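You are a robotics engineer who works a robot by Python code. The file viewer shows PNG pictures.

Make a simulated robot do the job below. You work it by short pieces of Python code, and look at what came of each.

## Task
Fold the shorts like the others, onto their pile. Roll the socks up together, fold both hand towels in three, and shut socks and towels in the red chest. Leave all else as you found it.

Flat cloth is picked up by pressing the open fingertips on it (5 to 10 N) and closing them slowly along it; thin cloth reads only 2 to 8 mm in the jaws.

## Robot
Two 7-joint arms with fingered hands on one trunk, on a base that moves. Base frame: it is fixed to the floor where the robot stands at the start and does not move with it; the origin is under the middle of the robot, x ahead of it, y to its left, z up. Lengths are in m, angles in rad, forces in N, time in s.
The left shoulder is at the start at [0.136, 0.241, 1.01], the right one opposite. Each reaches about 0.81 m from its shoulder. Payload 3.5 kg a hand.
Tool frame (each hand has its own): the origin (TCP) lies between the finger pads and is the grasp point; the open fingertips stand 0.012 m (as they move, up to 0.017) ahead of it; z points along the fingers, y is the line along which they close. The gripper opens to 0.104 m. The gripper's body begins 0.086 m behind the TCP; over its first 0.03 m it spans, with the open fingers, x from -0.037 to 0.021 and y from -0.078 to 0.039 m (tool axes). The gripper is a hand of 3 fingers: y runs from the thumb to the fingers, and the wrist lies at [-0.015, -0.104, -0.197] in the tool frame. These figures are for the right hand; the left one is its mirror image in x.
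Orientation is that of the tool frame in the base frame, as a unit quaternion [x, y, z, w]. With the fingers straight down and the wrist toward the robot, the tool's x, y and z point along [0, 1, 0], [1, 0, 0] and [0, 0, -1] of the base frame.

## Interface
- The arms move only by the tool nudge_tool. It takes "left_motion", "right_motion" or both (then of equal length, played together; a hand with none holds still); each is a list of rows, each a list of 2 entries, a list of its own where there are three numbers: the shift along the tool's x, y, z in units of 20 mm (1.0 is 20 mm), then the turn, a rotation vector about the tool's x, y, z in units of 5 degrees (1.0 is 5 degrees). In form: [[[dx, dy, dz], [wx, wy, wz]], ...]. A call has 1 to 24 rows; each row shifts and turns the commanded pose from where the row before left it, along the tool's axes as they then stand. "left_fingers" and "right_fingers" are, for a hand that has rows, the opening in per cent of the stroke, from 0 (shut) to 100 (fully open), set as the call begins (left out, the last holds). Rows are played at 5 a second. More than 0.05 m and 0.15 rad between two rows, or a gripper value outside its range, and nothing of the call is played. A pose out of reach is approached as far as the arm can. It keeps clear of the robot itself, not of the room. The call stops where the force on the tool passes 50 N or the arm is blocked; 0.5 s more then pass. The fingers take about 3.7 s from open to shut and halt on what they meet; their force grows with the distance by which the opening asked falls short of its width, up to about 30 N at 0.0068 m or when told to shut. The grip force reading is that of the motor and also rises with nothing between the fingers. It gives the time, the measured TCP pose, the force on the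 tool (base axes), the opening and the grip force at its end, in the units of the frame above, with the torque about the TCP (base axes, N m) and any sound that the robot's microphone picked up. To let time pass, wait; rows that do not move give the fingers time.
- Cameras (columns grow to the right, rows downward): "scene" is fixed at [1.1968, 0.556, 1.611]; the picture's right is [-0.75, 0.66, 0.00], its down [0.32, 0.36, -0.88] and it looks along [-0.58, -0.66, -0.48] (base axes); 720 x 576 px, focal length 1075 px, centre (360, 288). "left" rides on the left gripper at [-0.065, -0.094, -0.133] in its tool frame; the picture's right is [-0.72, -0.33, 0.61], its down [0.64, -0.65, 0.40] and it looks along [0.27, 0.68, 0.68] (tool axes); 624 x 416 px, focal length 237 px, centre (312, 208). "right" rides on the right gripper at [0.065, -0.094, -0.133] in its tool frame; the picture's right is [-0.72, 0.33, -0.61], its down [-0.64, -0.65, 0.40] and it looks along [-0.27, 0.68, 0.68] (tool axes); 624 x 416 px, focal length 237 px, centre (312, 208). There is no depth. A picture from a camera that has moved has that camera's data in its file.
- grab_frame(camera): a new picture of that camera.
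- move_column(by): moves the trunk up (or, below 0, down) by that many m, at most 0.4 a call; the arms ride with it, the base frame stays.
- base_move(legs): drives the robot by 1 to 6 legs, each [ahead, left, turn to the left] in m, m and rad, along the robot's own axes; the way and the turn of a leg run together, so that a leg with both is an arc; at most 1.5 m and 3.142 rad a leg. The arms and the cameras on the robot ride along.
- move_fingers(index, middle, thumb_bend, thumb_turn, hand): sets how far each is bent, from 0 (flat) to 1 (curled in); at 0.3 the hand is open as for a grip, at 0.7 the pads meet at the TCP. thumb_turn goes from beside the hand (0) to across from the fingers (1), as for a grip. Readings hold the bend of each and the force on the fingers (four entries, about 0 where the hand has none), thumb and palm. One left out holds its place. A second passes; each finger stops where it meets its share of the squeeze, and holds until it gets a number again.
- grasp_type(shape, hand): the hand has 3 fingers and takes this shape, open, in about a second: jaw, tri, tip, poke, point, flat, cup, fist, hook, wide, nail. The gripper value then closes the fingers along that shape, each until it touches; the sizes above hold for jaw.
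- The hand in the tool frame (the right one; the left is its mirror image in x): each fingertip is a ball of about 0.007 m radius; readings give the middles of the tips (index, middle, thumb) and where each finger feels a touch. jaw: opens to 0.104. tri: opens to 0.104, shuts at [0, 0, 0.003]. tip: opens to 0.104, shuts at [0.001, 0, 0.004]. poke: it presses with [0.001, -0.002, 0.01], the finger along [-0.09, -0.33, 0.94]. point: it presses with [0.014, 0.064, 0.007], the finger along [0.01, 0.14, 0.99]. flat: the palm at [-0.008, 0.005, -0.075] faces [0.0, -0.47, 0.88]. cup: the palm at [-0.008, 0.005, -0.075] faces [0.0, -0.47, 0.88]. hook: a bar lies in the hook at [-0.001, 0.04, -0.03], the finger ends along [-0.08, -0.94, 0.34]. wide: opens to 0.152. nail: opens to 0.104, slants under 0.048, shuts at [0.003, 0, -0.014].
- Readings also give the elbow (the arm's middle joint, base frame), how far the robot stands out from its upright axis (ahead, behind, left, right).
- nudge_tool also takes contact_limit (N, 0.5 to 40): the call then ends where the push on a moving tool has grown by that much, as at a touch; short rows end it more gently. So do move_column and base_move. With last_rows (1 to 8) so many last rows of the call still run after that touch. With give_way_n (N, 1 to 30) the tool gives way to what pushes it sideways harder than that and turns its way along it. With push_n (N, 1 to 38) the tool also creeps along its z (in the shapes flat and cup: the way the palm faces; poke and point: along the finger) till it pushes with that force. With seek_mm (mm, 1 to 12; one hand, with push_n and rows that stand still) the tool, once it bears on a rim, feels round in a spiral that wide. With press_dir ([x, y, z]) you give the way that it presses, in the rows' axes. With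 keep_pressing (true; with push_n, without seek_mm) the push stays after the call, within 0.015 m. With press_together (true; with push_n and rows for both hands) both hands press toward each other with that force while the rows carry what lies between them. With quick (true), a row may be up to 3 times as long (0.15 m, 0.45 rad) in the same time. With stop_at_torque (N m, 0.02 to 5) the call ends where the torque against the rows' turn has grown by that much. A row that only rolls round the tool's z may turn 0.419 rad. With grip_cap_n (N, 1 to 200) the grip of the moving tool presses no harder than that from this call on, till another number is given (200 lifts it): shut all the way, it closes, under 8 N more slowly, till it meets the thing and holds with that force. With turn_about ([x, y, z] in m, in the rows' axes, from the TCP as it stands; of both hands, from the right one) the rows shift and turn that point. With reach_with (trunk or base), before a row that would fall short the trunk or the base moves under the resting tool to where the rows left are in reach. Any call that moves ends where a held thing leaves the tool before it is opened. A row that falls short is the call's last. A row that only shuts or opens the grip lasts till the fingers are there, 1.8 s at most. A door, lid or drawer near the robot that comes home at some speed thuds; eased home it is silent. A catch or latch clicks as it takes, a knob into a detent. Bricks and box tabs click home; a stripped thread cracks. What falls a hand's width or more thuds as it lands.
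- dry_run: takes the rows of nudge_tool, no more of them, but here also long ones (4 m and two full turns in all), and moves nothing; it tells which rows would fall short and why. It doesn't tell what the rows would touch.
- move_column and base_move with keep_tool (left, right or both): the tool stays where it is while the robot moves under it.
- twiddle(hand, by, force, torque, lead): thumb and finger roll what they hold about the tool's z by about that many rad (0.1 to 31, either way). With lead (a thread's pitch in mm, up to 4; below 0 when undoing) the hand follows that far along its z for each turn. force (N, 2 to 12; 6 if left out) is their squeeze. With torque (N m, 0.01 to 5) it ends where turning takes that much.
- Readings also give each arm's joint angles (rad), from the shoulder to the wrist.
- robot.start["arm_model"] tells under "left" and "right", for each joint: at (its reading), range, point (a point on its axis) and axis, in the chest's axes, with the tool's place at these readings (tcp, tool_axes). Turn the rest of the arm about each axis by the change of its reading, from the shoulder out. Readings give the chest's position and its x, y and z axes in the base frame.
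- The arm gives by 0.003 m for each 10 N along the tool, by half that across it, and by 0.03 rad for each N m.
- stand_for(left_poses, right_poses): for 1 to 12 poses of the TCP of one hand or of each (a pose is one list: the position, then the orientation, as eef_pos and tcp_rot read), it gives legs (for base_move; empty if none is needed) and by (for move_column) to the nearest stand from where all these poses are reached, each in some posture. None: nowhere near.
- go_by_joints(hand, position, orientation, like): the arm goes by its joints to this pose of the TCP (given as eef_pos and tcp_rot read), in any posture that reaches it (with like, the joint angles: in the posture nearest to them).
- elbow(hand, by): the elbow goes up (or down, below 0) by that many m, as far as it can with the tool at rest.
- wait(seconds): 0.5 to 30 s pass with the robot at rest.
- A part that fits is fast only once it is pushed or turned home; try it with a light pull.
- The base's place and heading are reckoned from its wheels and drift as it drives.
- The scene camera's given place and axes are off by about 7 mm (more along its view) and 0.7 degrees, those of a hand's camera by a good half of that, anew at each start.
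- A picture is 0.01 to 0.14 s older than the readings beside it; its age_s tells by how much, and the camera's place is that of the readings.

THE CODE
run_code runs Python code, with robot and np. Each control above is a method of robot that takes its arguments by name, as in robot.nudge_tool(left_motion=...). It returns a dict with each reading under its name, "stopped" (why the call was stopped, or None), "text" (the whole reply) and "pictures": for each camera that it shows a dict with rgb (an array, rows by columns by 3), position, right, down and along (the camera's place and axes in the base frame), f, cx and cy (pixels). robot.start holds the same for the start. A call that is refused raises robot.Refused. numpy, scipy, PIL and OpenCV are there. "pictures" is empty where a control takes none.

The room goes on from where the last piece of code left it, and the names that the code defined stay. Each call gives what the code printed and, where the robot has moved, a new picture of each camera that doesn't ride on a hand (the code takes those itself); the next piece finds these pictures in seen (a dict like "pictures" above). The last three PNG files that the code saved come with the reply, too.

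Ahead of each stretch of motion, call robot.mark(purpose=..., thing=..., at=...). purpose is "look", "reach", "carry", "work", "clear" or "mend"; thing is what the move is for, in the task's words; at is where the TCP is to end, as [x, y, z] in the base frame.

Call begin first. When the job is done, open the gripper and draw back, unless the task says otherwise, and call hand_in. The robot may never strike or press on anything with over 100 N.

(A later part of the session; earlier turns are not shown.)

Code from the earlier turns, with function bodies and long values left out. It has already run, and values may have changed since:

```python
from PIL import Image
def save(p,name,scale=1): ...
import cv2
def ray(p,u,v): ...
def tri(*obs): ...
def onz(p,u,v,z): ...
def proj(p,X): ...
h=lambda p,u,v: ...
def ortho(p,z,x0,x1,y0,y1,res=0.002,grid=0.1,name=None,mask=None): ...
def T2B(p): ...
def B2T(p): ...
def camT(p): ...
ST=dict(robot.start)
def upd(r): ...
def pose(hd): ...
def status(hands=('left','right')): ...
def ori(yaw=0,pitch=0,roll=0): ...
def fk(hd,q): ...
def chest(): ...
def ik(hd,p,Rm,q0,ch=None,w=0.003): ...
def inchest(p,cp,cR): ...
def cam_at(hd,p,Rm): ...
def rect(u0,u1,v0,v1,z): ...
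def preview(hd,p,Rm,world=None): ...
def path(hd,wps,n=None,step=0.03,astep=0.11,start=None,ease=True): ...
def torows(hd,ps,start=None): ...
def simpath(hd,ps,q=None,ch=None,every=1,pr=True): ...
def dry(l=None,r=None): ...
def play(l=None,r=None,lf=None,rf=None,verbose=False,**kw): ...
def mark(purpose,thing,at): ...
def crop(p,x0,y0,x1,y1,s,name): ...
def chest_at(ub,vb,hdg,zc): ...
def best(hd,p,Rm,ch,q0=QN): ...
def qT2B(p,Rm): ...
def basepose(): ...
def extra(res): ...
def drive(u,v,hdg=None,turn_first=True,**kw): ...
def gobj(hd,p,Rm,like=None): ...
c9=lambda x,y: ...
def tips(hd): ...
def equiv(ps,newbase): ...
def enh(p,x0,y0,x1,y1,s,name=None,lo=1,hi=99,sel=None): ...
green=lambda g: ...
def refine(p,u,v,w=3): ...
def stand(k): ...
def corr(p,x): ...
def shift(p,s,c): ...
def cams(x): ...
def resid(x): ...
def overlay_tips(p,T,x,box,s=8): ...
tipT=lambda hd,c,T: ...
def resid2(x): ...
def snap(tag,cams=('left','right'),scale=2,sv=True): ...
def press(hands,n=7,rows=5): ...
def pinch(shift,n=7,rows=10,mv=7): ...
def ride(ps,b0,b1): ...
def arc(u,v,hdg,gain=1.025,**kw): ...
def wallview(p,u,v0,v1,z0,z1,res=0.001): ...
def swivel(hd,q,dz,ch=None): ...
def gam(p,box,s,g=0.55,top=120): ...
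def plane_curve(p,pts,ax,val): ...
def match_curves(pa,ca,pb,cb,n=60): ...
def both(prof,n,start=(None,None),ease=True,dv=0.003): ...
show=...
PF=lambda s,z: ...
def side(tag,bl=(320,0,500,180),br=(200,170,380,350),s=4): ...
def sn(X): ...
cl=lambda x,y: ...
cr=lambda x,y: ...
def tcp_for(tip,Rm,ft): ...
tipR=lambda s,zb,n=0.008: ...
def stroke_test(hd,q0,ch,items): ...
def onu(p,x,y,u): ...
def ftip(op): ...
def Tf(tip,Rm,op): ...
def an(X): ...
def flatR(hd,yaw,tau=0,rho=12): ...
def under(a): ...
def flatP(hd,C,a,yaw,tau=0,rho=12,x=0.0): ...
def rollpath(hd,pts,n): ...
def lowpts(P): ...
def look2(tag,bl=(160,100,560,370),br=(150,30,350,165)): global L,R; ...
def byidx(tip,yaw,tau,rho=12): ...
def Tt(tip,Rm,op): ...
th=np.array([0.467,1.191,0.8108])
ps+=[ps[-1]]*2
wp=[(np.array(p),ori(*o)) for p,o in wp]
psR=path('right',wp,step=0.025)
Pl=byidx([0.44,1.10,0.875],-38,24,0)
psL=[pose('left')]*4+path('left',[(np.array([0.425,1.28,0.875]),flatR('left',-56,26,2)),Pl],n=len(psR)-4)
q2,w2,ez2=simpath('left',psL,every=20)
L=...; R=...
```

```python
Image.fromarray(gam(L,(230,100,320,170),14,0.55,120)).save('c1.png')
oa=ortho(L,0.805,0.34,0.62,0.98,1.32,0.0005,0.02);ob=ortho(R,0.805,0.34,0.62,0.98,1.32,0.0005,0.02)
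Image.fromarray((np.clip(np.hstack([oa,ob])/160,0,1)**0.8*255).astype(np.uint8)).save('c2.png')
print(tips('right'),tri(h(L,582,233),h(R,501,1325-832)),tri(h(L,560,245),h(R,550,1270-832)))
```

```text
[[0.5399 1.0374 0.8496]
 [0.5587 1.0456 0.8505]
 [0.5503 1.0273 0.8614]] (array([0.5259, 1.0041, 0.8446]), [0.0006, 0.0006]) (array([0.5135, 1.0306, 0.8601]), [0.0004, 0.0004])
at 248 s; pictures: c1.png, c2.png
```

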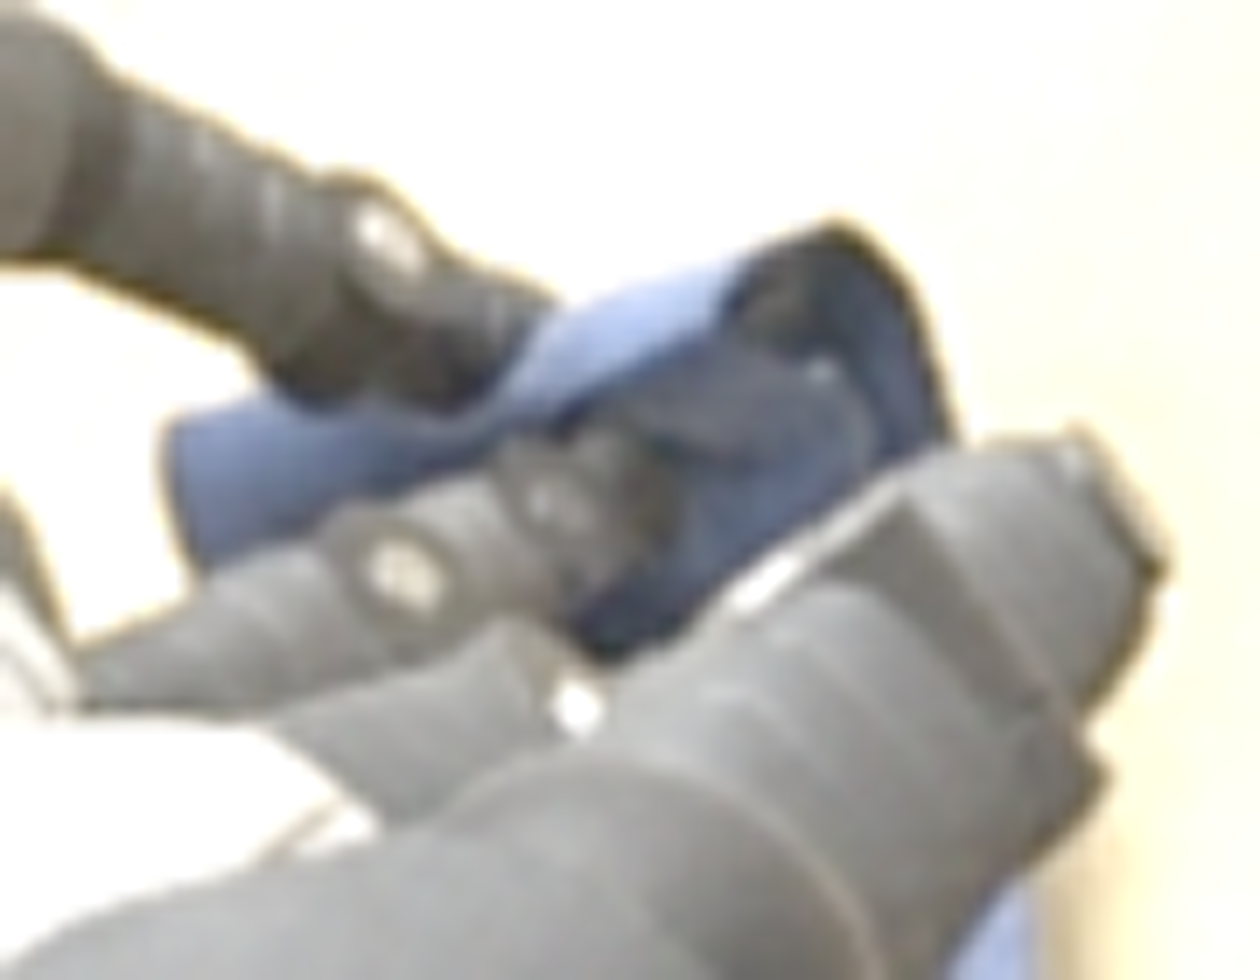

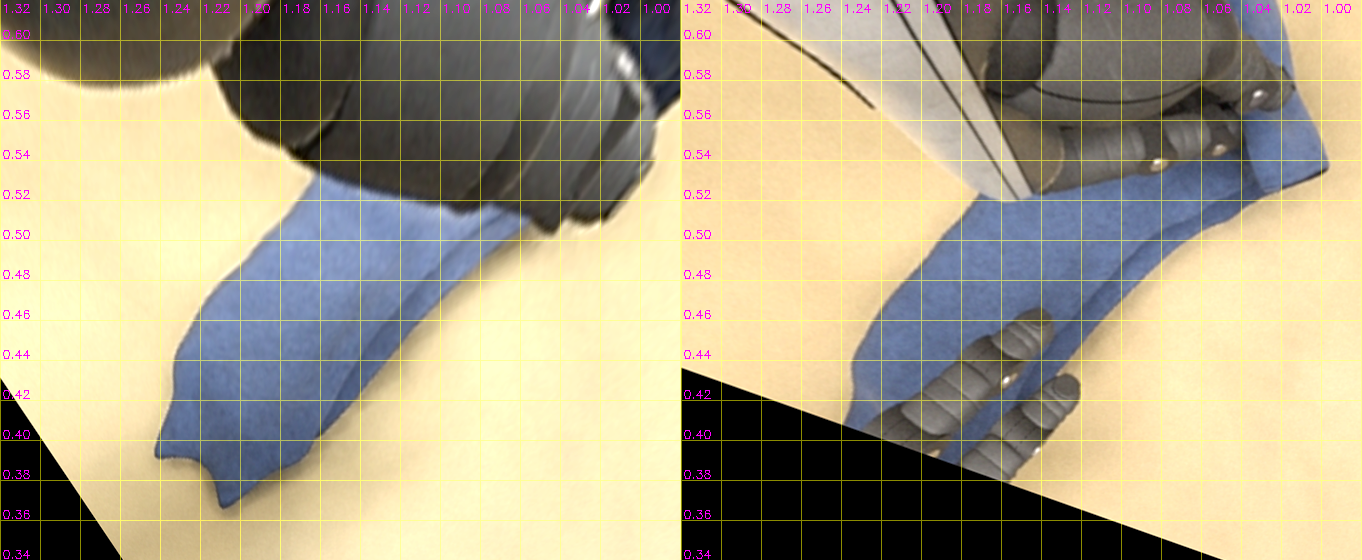

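```python
fm=np.array(ST['left_fingertips'][1])
def bymid(tip,yaw,tau,rho=0):
    Rm=flatR('left',yaw,tau,rho if rho else 1e-6);return np.asarray(tip,float)-Rm@fm,Rm
def ef(yaw):
    a=np.radians(yaw);return np.array([np.sin(a),-np.cos(a),0]),np.array([np.cos(a),np.sin(a),0])
e_,f_=ef(121);G=np.array([0.557,1.027,0.829])
psR=path('right',[(np.array([0.553,1.030,0.845]),ori(117,-55)),(G,ori(121,-60))],n=7)
pin=G-0.031*e_-0.016*f_;pin[2]=0.822
psL=path('left',[bymid([0.50,1.04,0.872],-33,28),bymid(pin+[-0.004,0.002,0.035],-31,30),bymid(pin,-31,30)],n=12)
q,w,ez=simpath('right',psR,every=3);q2,w2,ez2=simpath('left',psL,every=3)
dry(l=psL,r=psR+[psR[-1]]*5)
if max(w,w2)<0.003:
    mark('work','socks',G);play(l=psL[:8],r=psR);status()
    L,R=snap('s66',sv=False)
    Image.fromarray(np.hstack([gam(L,(200,60,400,260),4,0.6,130),gam(R,(200,130,400,330),4,0.7,150)])).save('c1.png')
```

```text
0 [0.547 1.038 0.855] [ 1.66 -0.05 -2.09  1.17  1.66 -1.18 -0.71] 0.0 [0.42 0.88 1.19]
3 [0.552 1.031 0.848] [ 1.65 -0.14 -2.17  1.13  1.59 -1.23 -0.71] 0.0 [0.41 0.91 1.19]
6 [0.557 1.027 0.829] [ 1.6  -0.21 -2.25  1.08  1.52 -1.24 -0.72] 0.0 [0.41 0.93 1.17]
0 [0.374 1.161 0.844] [ 0.29  0.68 -0.94  2.41  0.2  -1.26  0.54] 0.0 [0.18 1.49 0.97]
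3 [0.391 1.116 0.851] [ 0.39  0.46 -0.99  2.31  0.16 -1.44  0.56] 0.0 [0.21 1.43 0.95]
6 [0.417 1.07  0.85 ] [ 0.48  0.26 -1.02  2.13  0.13 -1.52  0.58] 0.0 [0.24 1.38 0.94]
9 [0.44  1.043 0.83 ] [ 0.52  0.17 -1.03  1.94  0.12 -1.47  0.58] 0.0 [0.25 1.35 0.94]
11 [0.441 1.043 0.806] [ 0.5   0.17 -1.05  1.88  0.1  -1.38  0.58] 0.0 [0.24 1.35 0.94]
every row is in reach
left fingertips at the last pose, as now bent (base frame): [[0.818, 0.751, 0.827], [0.842, 0.759, 0.822], [0.771, 0.763, 0.851]]
right fingertips at the last pose, as now bent (base frame): [[0.863, 0.778, 0.823], [0.882, 0.783, 0.824], [0.87, 0.771, 0.838]]
>> left joints allow a turn about the tool's z of: [0.698, -0.873] | right joints allow a turn about the tool's z of: [0.524, -0.349]
t 249.9 stopped None
left p [0.4286 1.0536 0.8466] y [ 0.85 -0.53 -0.02] z [-0.01  0.01 -1.  ] F [ 0.3 -0.4  1. ] gap 0.0 gf 0.0 elb [0.24 1.36 0.94] q [ 0.5   0.2  -1.03  2.04  0.12 -1.51  0.57]
right p [0.5572 1.0278 0.8295] y [-0.26  0.43 -0.86] z [ 0.45 -0.74 -0.5 ] F [-0.5  0.1 -0.5] gap 0.0 gf 29.9 elb [0.41 0.91 1.15] q [ 1.49 -0.14 -2.04  1.07  1.31 -1.37 -0.75]
base [0.0566 1.0817] 0.005 chest [0.099  1.0803 1.2193] out [0.52, 0.24, 0.35, 0.3] travel [-0.314, 0.44]
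at 250 s; pictures: scene, c1.png
```

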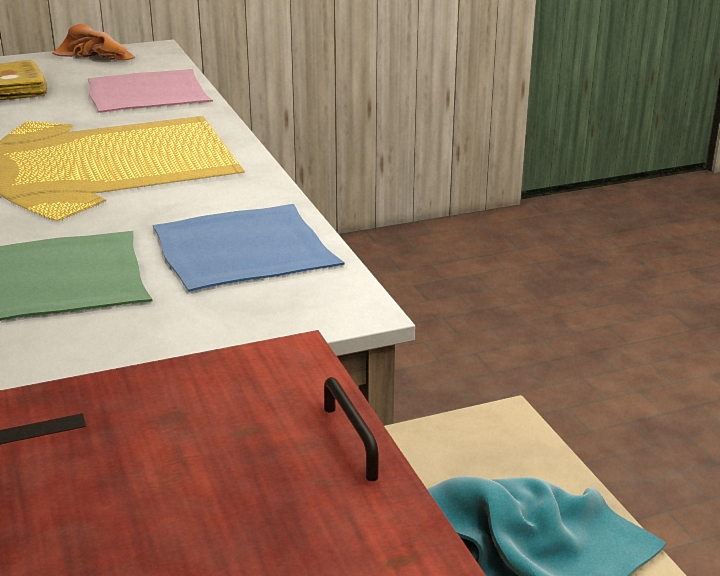

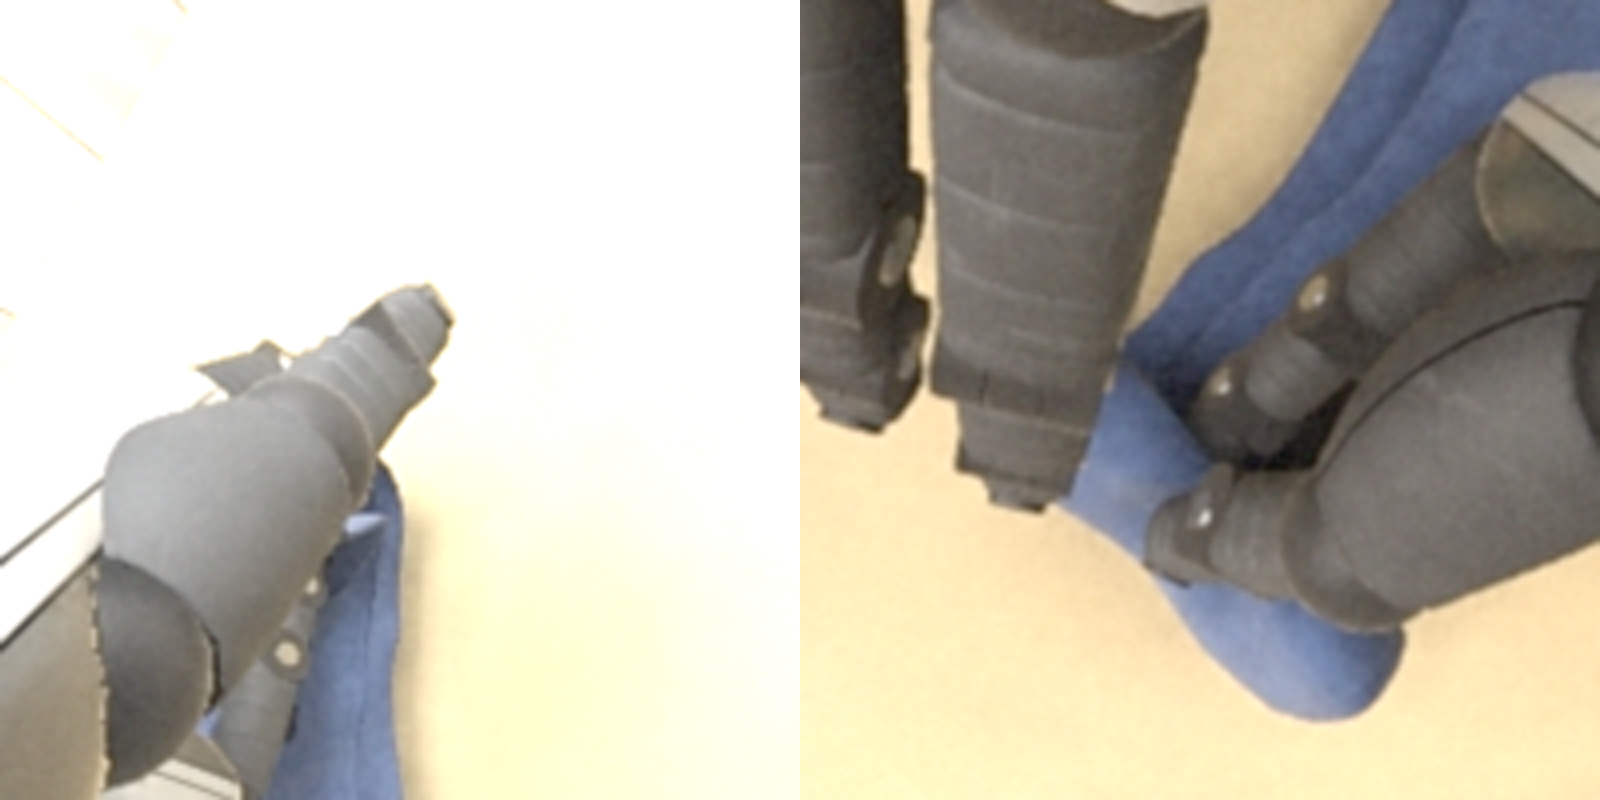

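```python
def orth_ef(p,z,O,yaw,e0,e1,f0,f1,res=0.0003,g=0.7,top=150,marks=()):
    e,f=ef(yaw);es=np.arange(e0,e1,res);fs=np.arange(f1,f0,-res)
    F,E=np.meshgrid(fs,es,indexing='ij');P=np.array([O[0],O[1],z])+E[...,None]*e+F[...,None]*f
    uv,d=proj(p,P);uv[d<=0.01]=-100
    im=cv2.remap(p['rgb'],(uv[...,0]-0.5).astype(np.float32),(uv[...,1]-0.5).astype(np.float32),cv2.INTER_CUBIC)
    im=np.ascontiguousarray((np.clip(im/top,0,1)**g*255).astype(np.uint8));ov=im.copy()
    for x in np.arange(np.ceil(e0/0.02)*0.02,e1,0.02):
        c=int((x-e0)/res);cv2.line(ov,(c,0),(c,im.shape[0]),(255,255,0),1)
    for y in np.arange(np.ceil(f0/0.02)*0.02,f1,0.02):
        r=int((f1-y)/res);cv2.line(ov,(0,r),(im.shape[1],r),(255,255,0),1)
    im=cv2.addWeighted(im,0.7,ov,0.3,0)
    for x in np.arange(np.ceil(e0/0.02)*0.02,e1,0.02): cv2.putText(im,'%.2f'%x,(int((x-e0)/res)+2,12),0,0.4,(255,0,255),1)
    for y in np.arange(np.ceil(f0/0.02)*0.02,f1,0.02): cv2.putText(im,'%.2f'%y,(2,int((f1-y)/res)-2),0,0.4,(255,0,255),1)
    for m in marks:
        m=np.asarray(m)-[O[0],O[1],0];cv2.circle(im,(int((m@e-e0)/res),int((f1-m@f)/res)),6,(255,0,0),2)
    return im
Image.fromarray(orth_ef(R,0.825,G,121,-0.09,0.09,-0.06,0.14,marks=[pin,*tips('right')])).save('c1.png');print(R['position'],tips('left'))
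```

```text
[0.4662 1.0519 0.9855] [[0.505  0.9918 0.8706]
 [0.525  1.0069 0.8649]
 [0.4557 0.9886 0.893 ]]
at 250 s; pictures: c1.png
```

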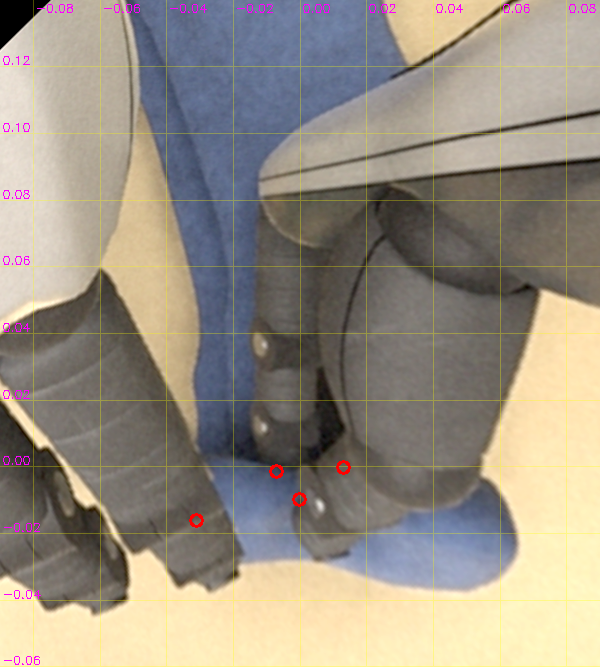

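```python
pin=G-0.024*e_-0.017*f_;pin[2]=0.8185
mark('work','socks',bymid(pin,-31,32)[0])
play(l=path('left',[bymid(pin+[-0.002,0.001,0.025],-31,31),bymid(pin,-31,32)],n=5));status(['left'])
p1,R1=pose('right');y=R1[:,1]
ps2=[(p1-y*0.009*k/3,R1) for k in range(1,4)];p2=ps2[-1][0]
p3=p2+f_*0.022+e_*0.005+[0,0,0.004]
ps3=path('right',[(p3,R1),(p3+e_*0.005+[0,0,0.028],ori(121,-38)),(G+e_*0.012-f_*0.012+[0,0,0.05],ori(121,8))],start=(p2,R1),n=13)
q,w,ez=simpath('right',ps2+ps3,every=5)
mark('clear','socks',ps3[-1][0]);play(r=ps2+ps3,rf=40);status()
L,R=snap('s67',sv=False)
Image.fromarray(np.hstack([gam(L,(200,100,400,300),4,0.6,130),gam(R,(240,110,440,310),4,0.7,150)])).save('c1.png')
Image.fromarray(orth_ef(R,0.82,G,121,-0.09,0.09,-0.06,0.18,marks=[pin])).save('c2.png')
```

```text
>> left joints allow a turn about the tool's z of: [0.524, -0.698]
t 251.3 stopped None
left p [0.4486 1.0445 0.8074] y [ 0.85 -0.52 -0.05] z [-0.04  0.02 -1.  ] F [ 0.2 -1.3  4.1] gap 0.0 gf 0.1 elb [0.25 1.35 0.94] q [ 0.51  0.16 -1.02  1.86  0.13 -1.39  0.55]
base [0.0566 1.0817] 0.005 chest [0.0991 1.0801 1.2192] out [0.52, 0.24, 0.33, 0.3] travel [-0.314, 0.44]
0 [0.557 1.026 0.831] [ 1.5  -0.14 -2.04  1.09  1.31 -1.37 -0.75] 0.0 [0.41 0.91 1.15]
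5 [0.553 1.047 0.853] [ 1.54 -0.08 -1.94  1.14  1.39 -1.35 -0.8 ] 0.0 [0.41 0.89 1.16]
10 [0.562 1.043 0.875] [ 1.47  0.19 -1.64  1.13  1.73 -1.26 -1.22] 0.0 [0.41 0.81 1.15]
15 [0.573 1.023 0.879] [ 1.34  0.21 -1.39  0.74  2.06 -1.45 -1.71] 0.0 [0.4  0.81 1.12]
>> right joints allow a turn about the tool's z of: [4.189, -0.175]
t 254.9 stopped None
left p [0.4476 1.0462 0.8054] y [ 0.86 -0.51 -0.07] z [-0.06  0.03 -1.  ] F [0.3 0.4 0.1] gap 0.0 gf 0.2 elb [0.25 1.35 0.94] q [ 0.51  0.16 -1.02  1.85  0.14 -1.4   0.55]
right p [0.5738 1.0225 0.8798] y [-0.51  0.85  0.14] z [-0.07  0.12 -0.99] F [-0.6  0.3  0.3] gap 0.0418 gf 0.1 elb [0.4  0.81 1.1 ] q [ 1.27  0.19 -1.18  0.73  1.86 -1.53 -1.69]
base [0.0566 1.0818] 0.005 chest [0.0992 1.0804 1.2198] out [0.65, 0.24, 0.33, 0.34] travel [-0.314, 0.44]
at 255 s; pictures: scene, c1.png, c2.png
```

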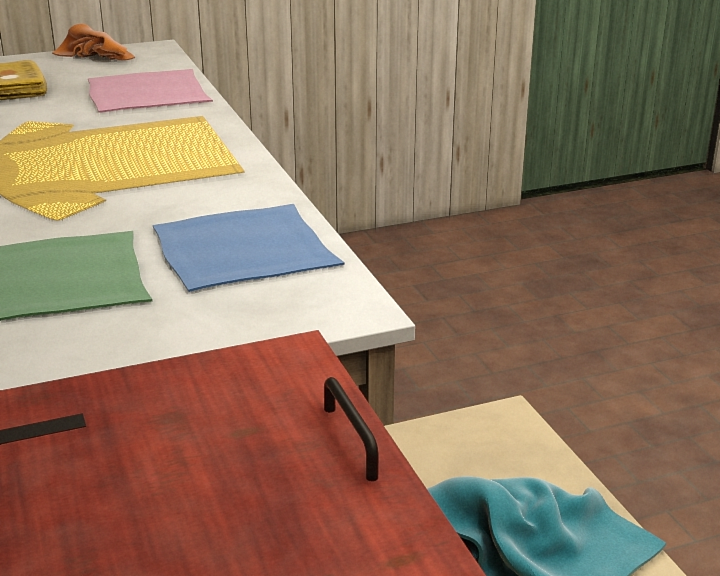

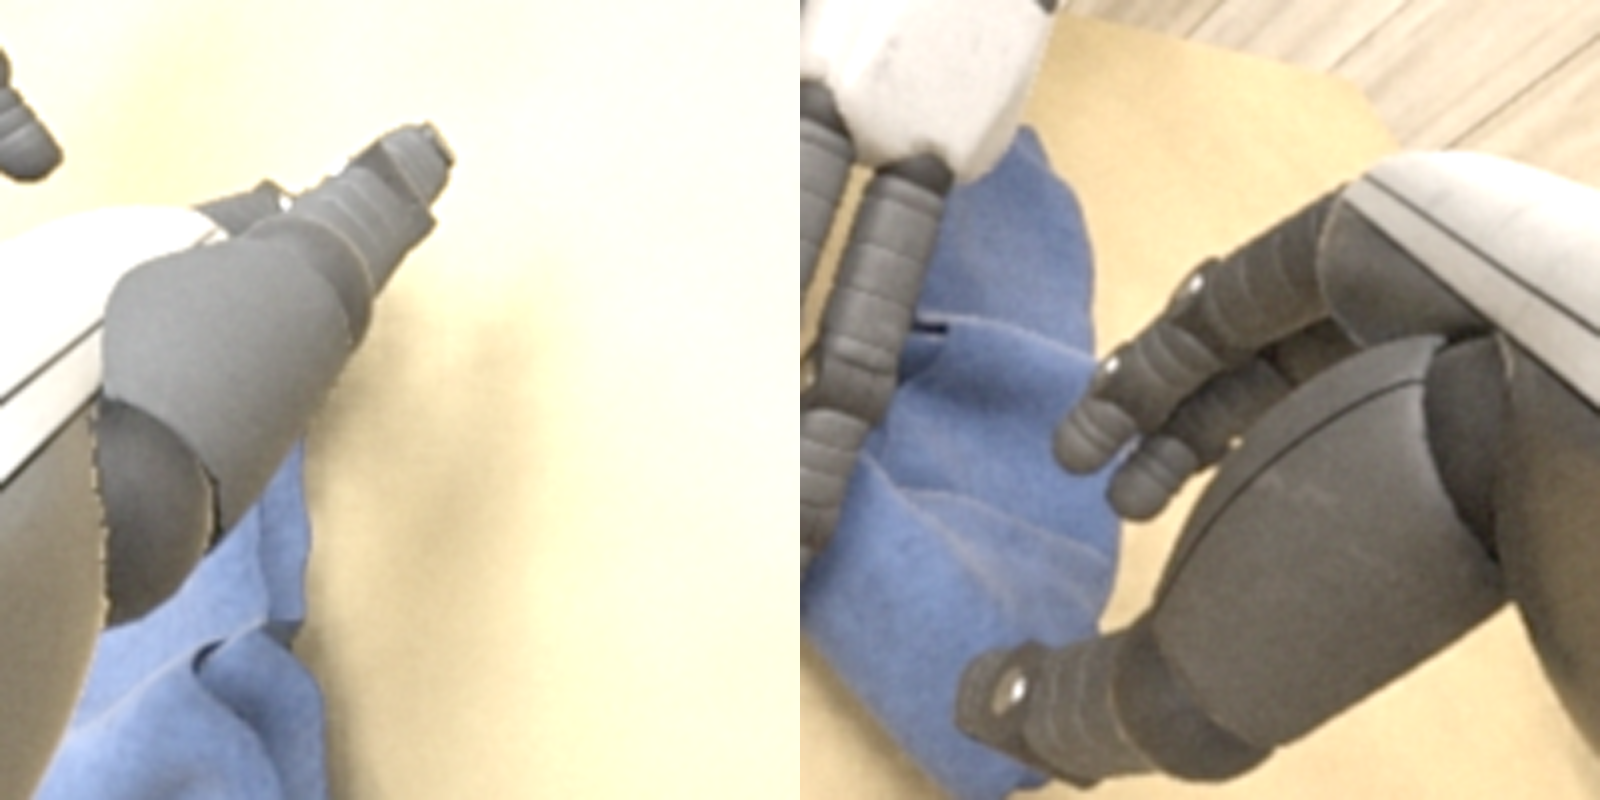

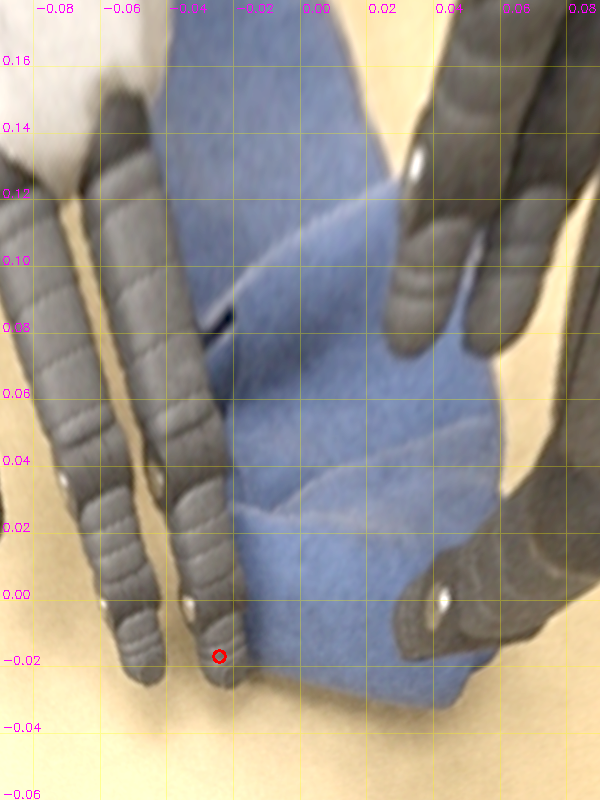

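```python
Image.fromarray(np.hstack([enh(R,210,170,350,330,6,sel=lambda g:g[...,2]>g[...,0]*1.3),enh(L,150,200,310,360,6,sel=lambda g:g[...,2]>g[...,0]*1.3)])).save('c1.png')
print(R['position'],tips('left'),tips('right'))
show(L,R,'c2.png',g=0.7)
```

```text
[0.5789 0.8868 1.0013] [[0.5259 0.9851 0.8247]
 [0.545  1.0007 0.8173]
 [0.4778 0.9807 0.8492]] [[0.5544 1.0426 0.88  ]
 [0.5681 1.0526 0.8805]
 [0.5886 0.9982 0.8731]]
at 255 s; pictures: c1.png, c2.png
```

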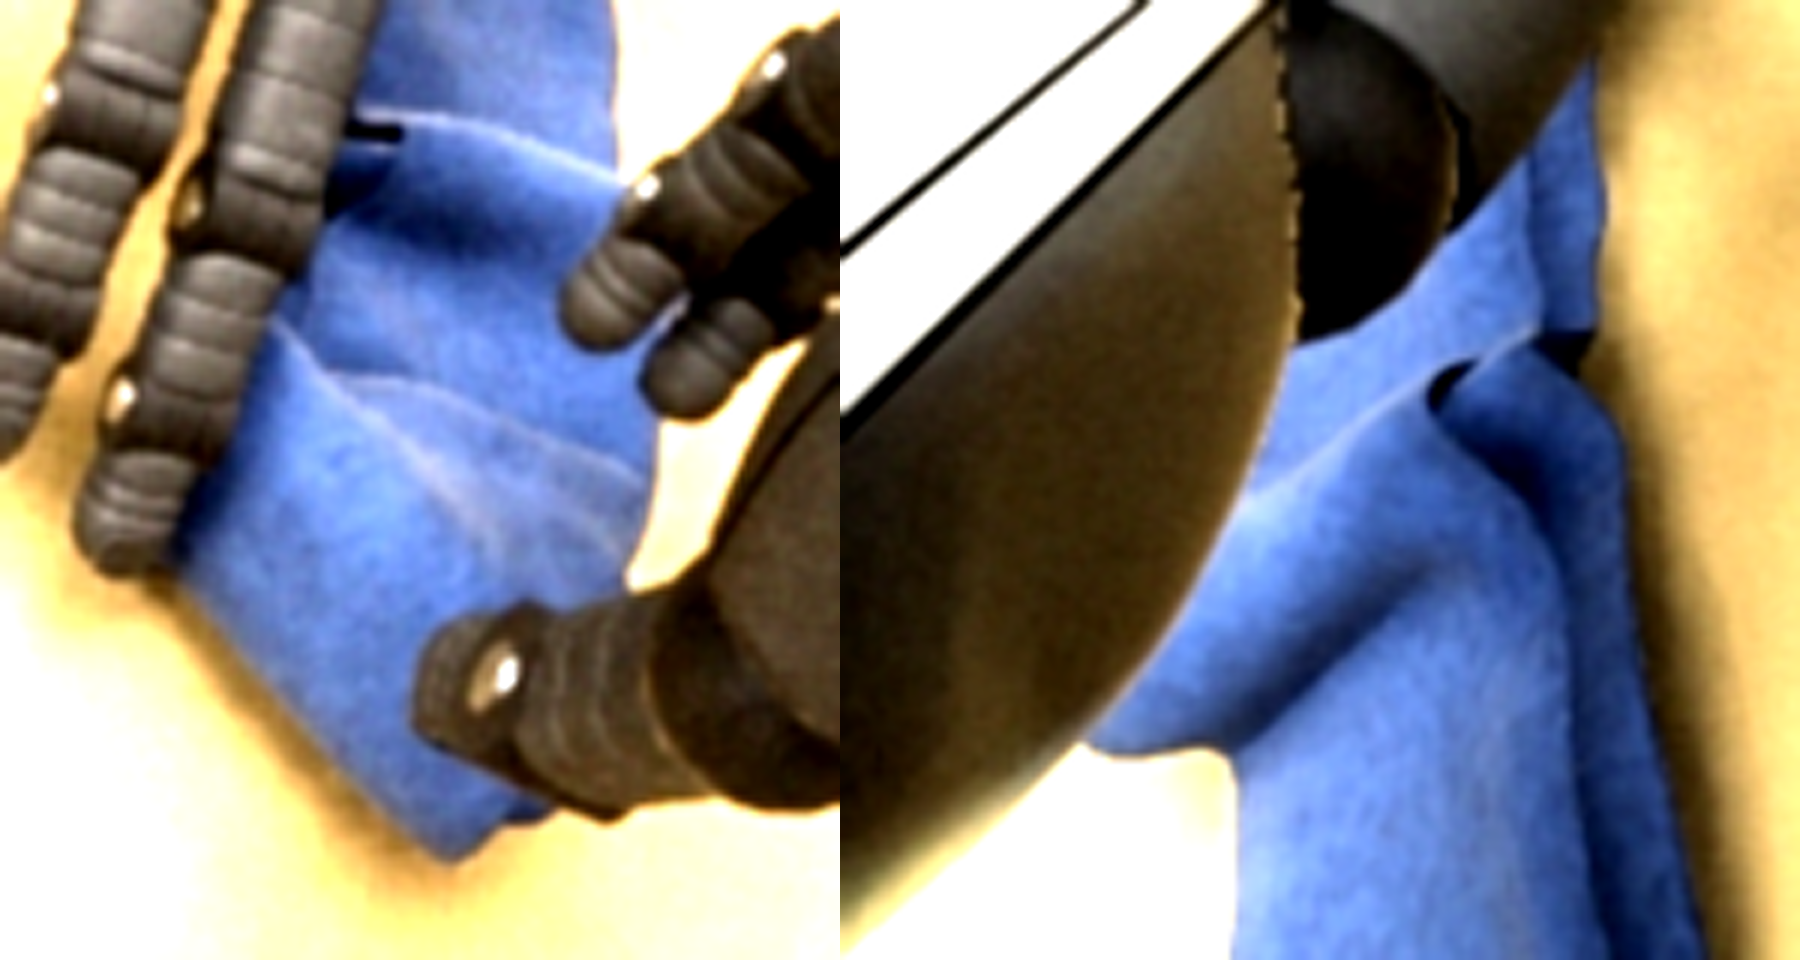

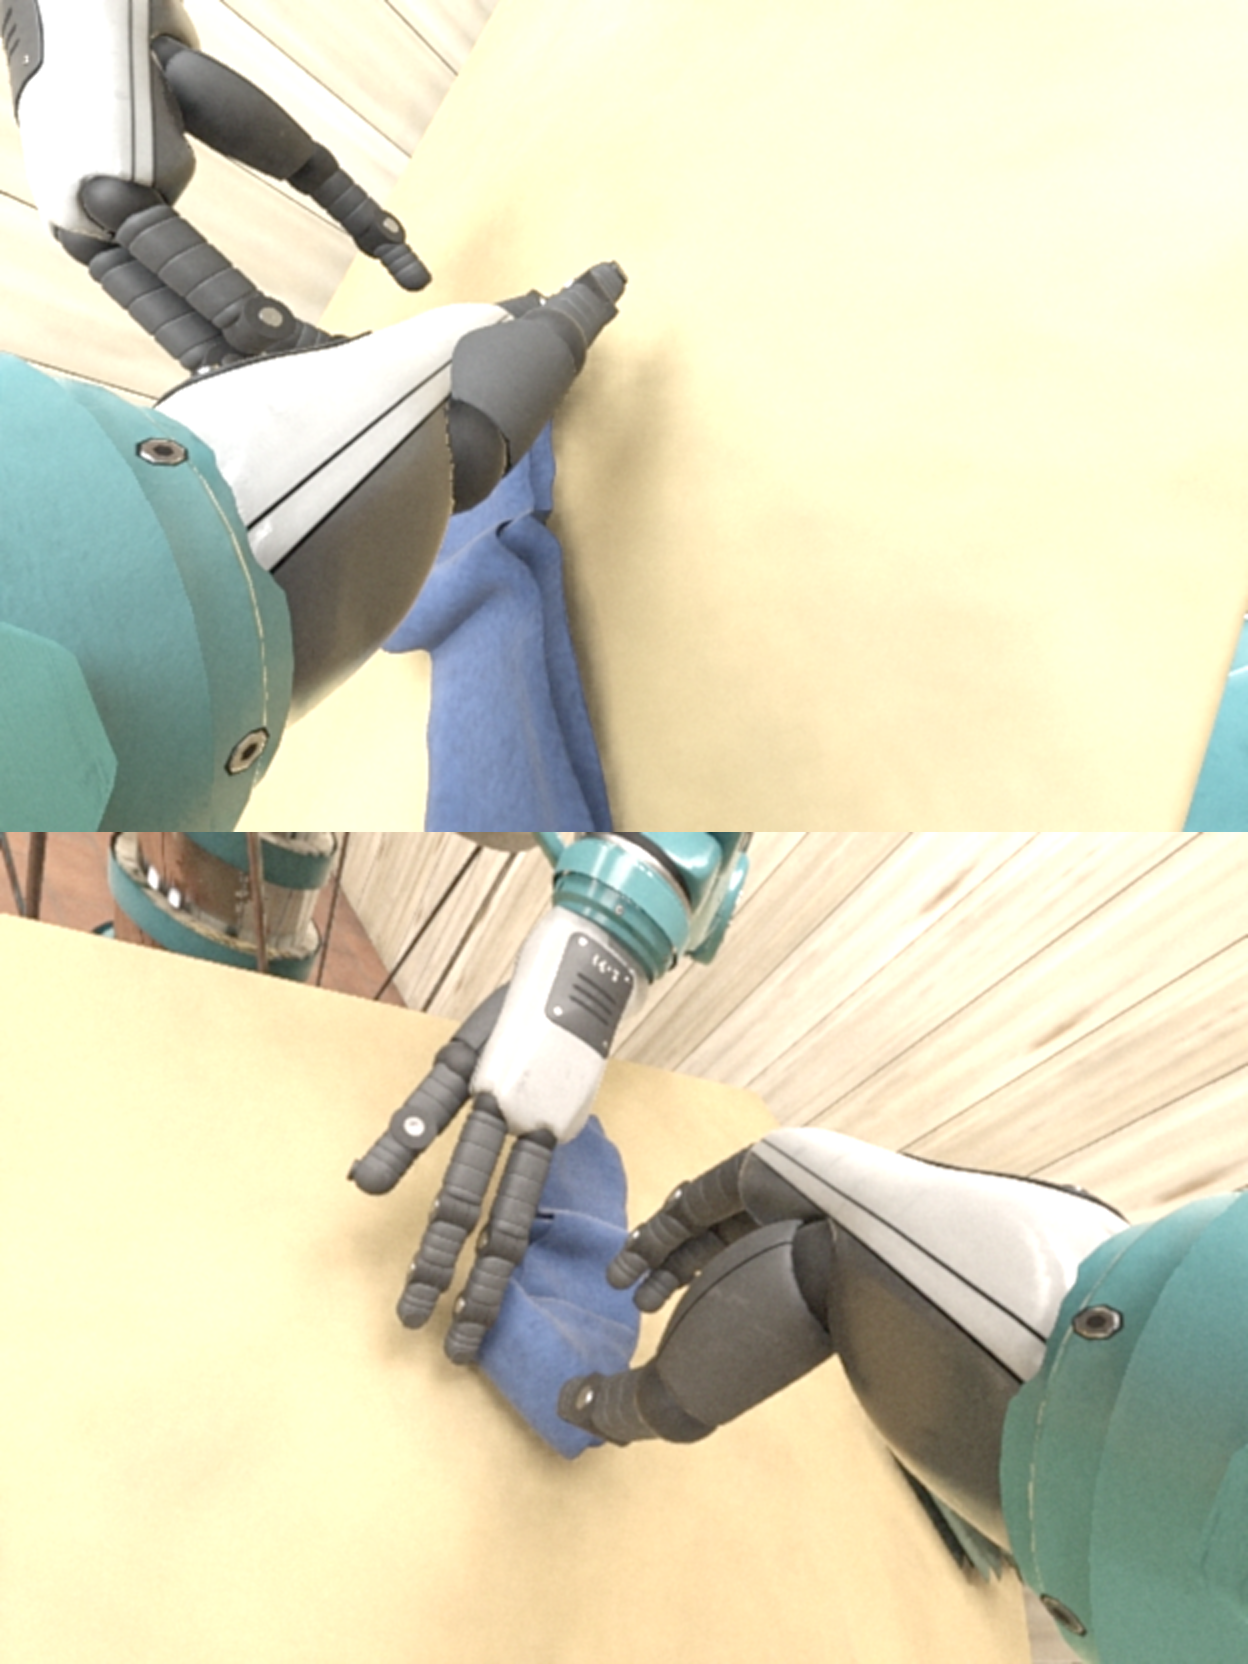

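```python
qR0=np.array(ST['right_joint angles']);qL0=np.array(ST['left_joint angles'])
ptsR=[10,25,40,20,0,-20,-40,-55,-30,0]
pl,Rl=pose('left')
for b,zc in [((0.0566,1.08,0),1.22),((0.10,1.0,15),1.22),((0.10,1.04,15),1.22),((0.10,0.97,22),1.22),((0.10,1.0,25),1.2),((0.10,1.04,25),1.2),((0.11,0.95,15),1.22)]:
    ch=chest_at(*b,zc);ql,e,el=ik('left',pl,Rl,qL0,ch)
    print(b,zc,[tuple(float(x) for x in stroke_test('right',qR0,ch,it)) for it in ([((0.58,1.01,0.825),121,ptsR)],[((0.55,1.07,0.825),132,ptsR)],[((0.50,1.12,0.825),135,ptsR)])],ql.round(2),round(e,4),el.round(2))
```

```text
(0.0566, 1.08, 0) 1.22 [(0.051, 1.08, -0.1), (0.0552, 1.08, -0.1), (0.0371, 1.07, -0.1)] [ 0.51  0.17 -1.02  1.85  0.14 -1.4   0.55] 0.0 [0.25 1.35 0.94]
(0.1, 1.0, 15) 1.22 [(0.0002, 1.03, 0.29), (0.0027, 1.04, -0.07), (0.0001, 1.03, 0.22)] [ 0.51  0.22 -1.09  1.93  0.25 -1.35  0.4 ] 0.0 [0.21 1.32 0.95]
(0.1, 1.04, 15) 1.22 [(0.0001, 1.03, 0.33), (0.0003, 1.04, 0.16), (0.0001, 1.02, 0.32)] [ 0.51  0.11 -1.14  1.86  0.19 -1.37  0.43] 0.0 [0.22 1.33 0.94]
(0.1, 0.97, 22) 1.22 [(0.0001, 1.02, 0.34), (0.0001, 1.03, 0.33), (0.0001, 1.01, 0.27)] [ 0.56  0.2  -1.11  1.88  0.34 -1.31  0.29] 0.0 [0.18 1.3  0.95]
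(0.1, 1.0, 25) 1.2 [(0.0001, 1.01, 0.25), (0.0001, 1.0, 0.26), (0.0001, 0.99, 0.24)] [ 0.59  0.07 -1.16  1.86  0.3  -1.39  0.31] 0.0 [0.19 1.3  0.93]
(0.1, 1.04, 25) 1.2 [(0.0001, 1.02, 0.24), (0.0001, 1.01, 0.22), (0.0001, 0.99, 0.19)] [ 0.58 -0.04 -1.21  1.78  0.24 -1.4   0.35] 0.0 [0.2  1.31 0.93]
(0.11, 0.95, 15) 1.22 [(0.0001, 1.03, 0.31), (0.0068, 1.04, -0.09), (0.0024, 1.03, 0.03)] [ 0.48  0.38 -1.04  2.04  0.33 -1.32  0.36] 0.0 [0.2  1.31 0.95]
at 255 s; pictures: none, as the robot has not moved
```

```python
mark('reach','socks',[0.585,1.01,0.825])
arc(0.10,1.0,23,keep_tool='both');status()
L,R=snap('s68',sv=False)
Image.fromarray(orth_ef(R,0.82,G,121,-0.09,0.09,-0.06,0.18,marks=[pin])).save('c2.png');print(R['position'],tips('left'))
```

```text
legs [[0.026827399565344245, -0.09166412772431261, 0.39634119456780714]]
t 258.7 stopped None
left p [0.4474 1.0473 0.8055] y [ 0.86 -0.51 -0.07] z [-0.06  0.04 -1.  ] F [-0.7 -0.6  0. ] gap 0.0 gf 0.0 elb [0.19 1.31 0.95] q [ 0.56  0.12 -1.16  1.83  0.29 -1.33  0.33]
right p [0.573  1.0231 0.8799] y [-0.51  0.85  0.13] z [-0.07  0.11 -0.99] F [-0.   0.3  0.2] gap 0.0418 gf 0.0 elb [0.5  0.69 1.09] q [ 1.02  0.81 -1.11  1.59  1.84 -1.17 -1.2 ]
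base [0.1014 0.9977] 0.397 chest [0.1395 1.0146 1.2197] out [0.53, 0.24, 0.32, 0.52] travel [-0.314, 0.44]
[0.5776 0.888  1.0019] [[0.5258 0.9862 0.8245]
 [0.5449 1.0019 0.8173]
 [0.4776 0.9815 0.8489]]
at 259 s; pictures: scene, c2.png
```

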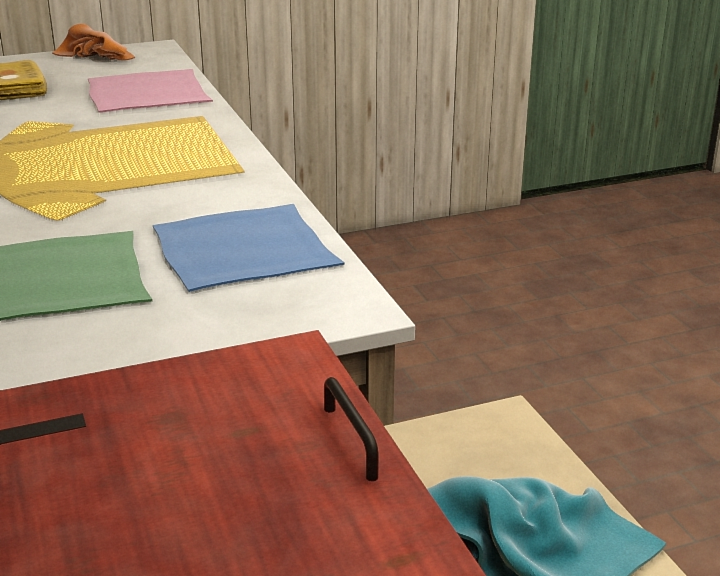

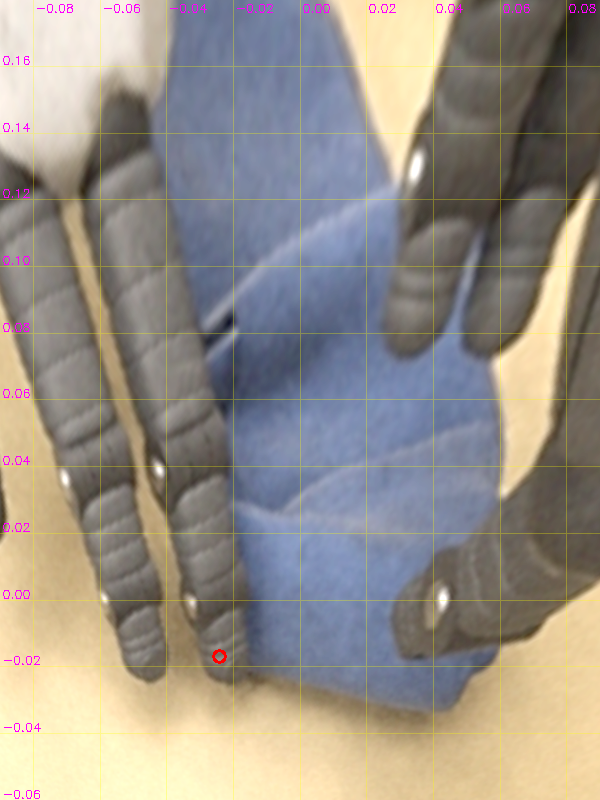

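```python
Ra=ori(120,42)
th=G+0.012*e_-0.035*f_;th[2]=0.8115
pa=Tt(th,Ra,40)
psR=path('right',[(pa-f_*0.012+[0,0,0.025],ori(120,34)),(pa,Ra)],n=8)
Pm=bymid([0.50,1.015,0.868],-25,10,8)
psL=[pose('left')]*7+path('left',[bymid(pin+[-0.008,0.002,0.025],-30,26,2),Pm],n=7)
q,w,ez=simpath('right',psR,every=4);q2,w2,ez2=simpath('left',psL[6:],every=4)
if max(w,w2)<0.003:
    play(l=psL,r=psR);status()
    L,R=snap('s69',sv=False)
    Image.fromarray(np.hstack([gam(L,(240,110,400,270),6,0.6,130),gam(R,(200,130,392,322),5,0.7,150)])).save('c1.png')
    show(L,R,'c2.png',g=0.7)
```

```text
0 [0.575 1.019 0.88 ] [ 0.99  0.82 -1.08  1.56  1.9  -1.17 -1.26] 0.0 [0.5  0.68 1.08]
4 [0.582 1.009 0.863] [ 0.82  0.77 -0.92  1.28  2.22 -1.28 -1.66] 0.0 [0.48 0.69 1.05]
7 [0.576 1.02  0.832] [ 0.76  0.61 -0.87  0.96  2.35 -1.44 -1.91] 0.0 [0.47 0.72 1.02]
0 [0.447 1.047 0.806] [ 0.57  0.12 -1.16  1.83  0.29 -1.33  0.33] 0.0 [0.19 1.31 0.95]
4 [0.427 1.039 0.82 ] [ 0.4   0.24 -1.15  2.02  0.12 -1.13  0.44] 0.0 [0.13 1.32 0.93]
7 [0.406 1.036 0.818] [ 0.22  0.33 -1.12  2.09 -0.06 -0.91  0.53] 0.0 [0.08 1.33 0.93]
>> left joints allow a turn about the tool's z of: [1.222, -0.175] | right joints allow a turn about the tool's z of: [1.396, -1.396]
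t 261.9 stopped None
left p [0.4057 1.0355 0.8182] y [ 0.89 -0.34  0.31] z [ 0.23 -0.25 -0.94] F [-0.2 -1.6 -0.1] gap 0.0 gf 0.1 elb [0.08 1.33 0.93] q [ 0.22  0.33 -1.12  2.09 -0.06 -0.9   0.53]
right p [0.576  1.0198 0.8325] y [-0.38  0.64  0.67] z [-0.33  0.58 -0.75] F [-0.2 -1.8 -0.4] gap 0.0418 gf 0.0 elb [0.47 0.72 1.02] q [ 0.76  0.61 -0.86  0.96  2.34 -1.44 -1.9 ]
base [0.1014 0.9977] 0.397 chest [0.1398 1.0147 1.2197] out [0.54, 0.24, 0.38, 0.47] travel [-0.314, 0.44]
at 262 s; pictures: scene, c1.png, c2.png
```

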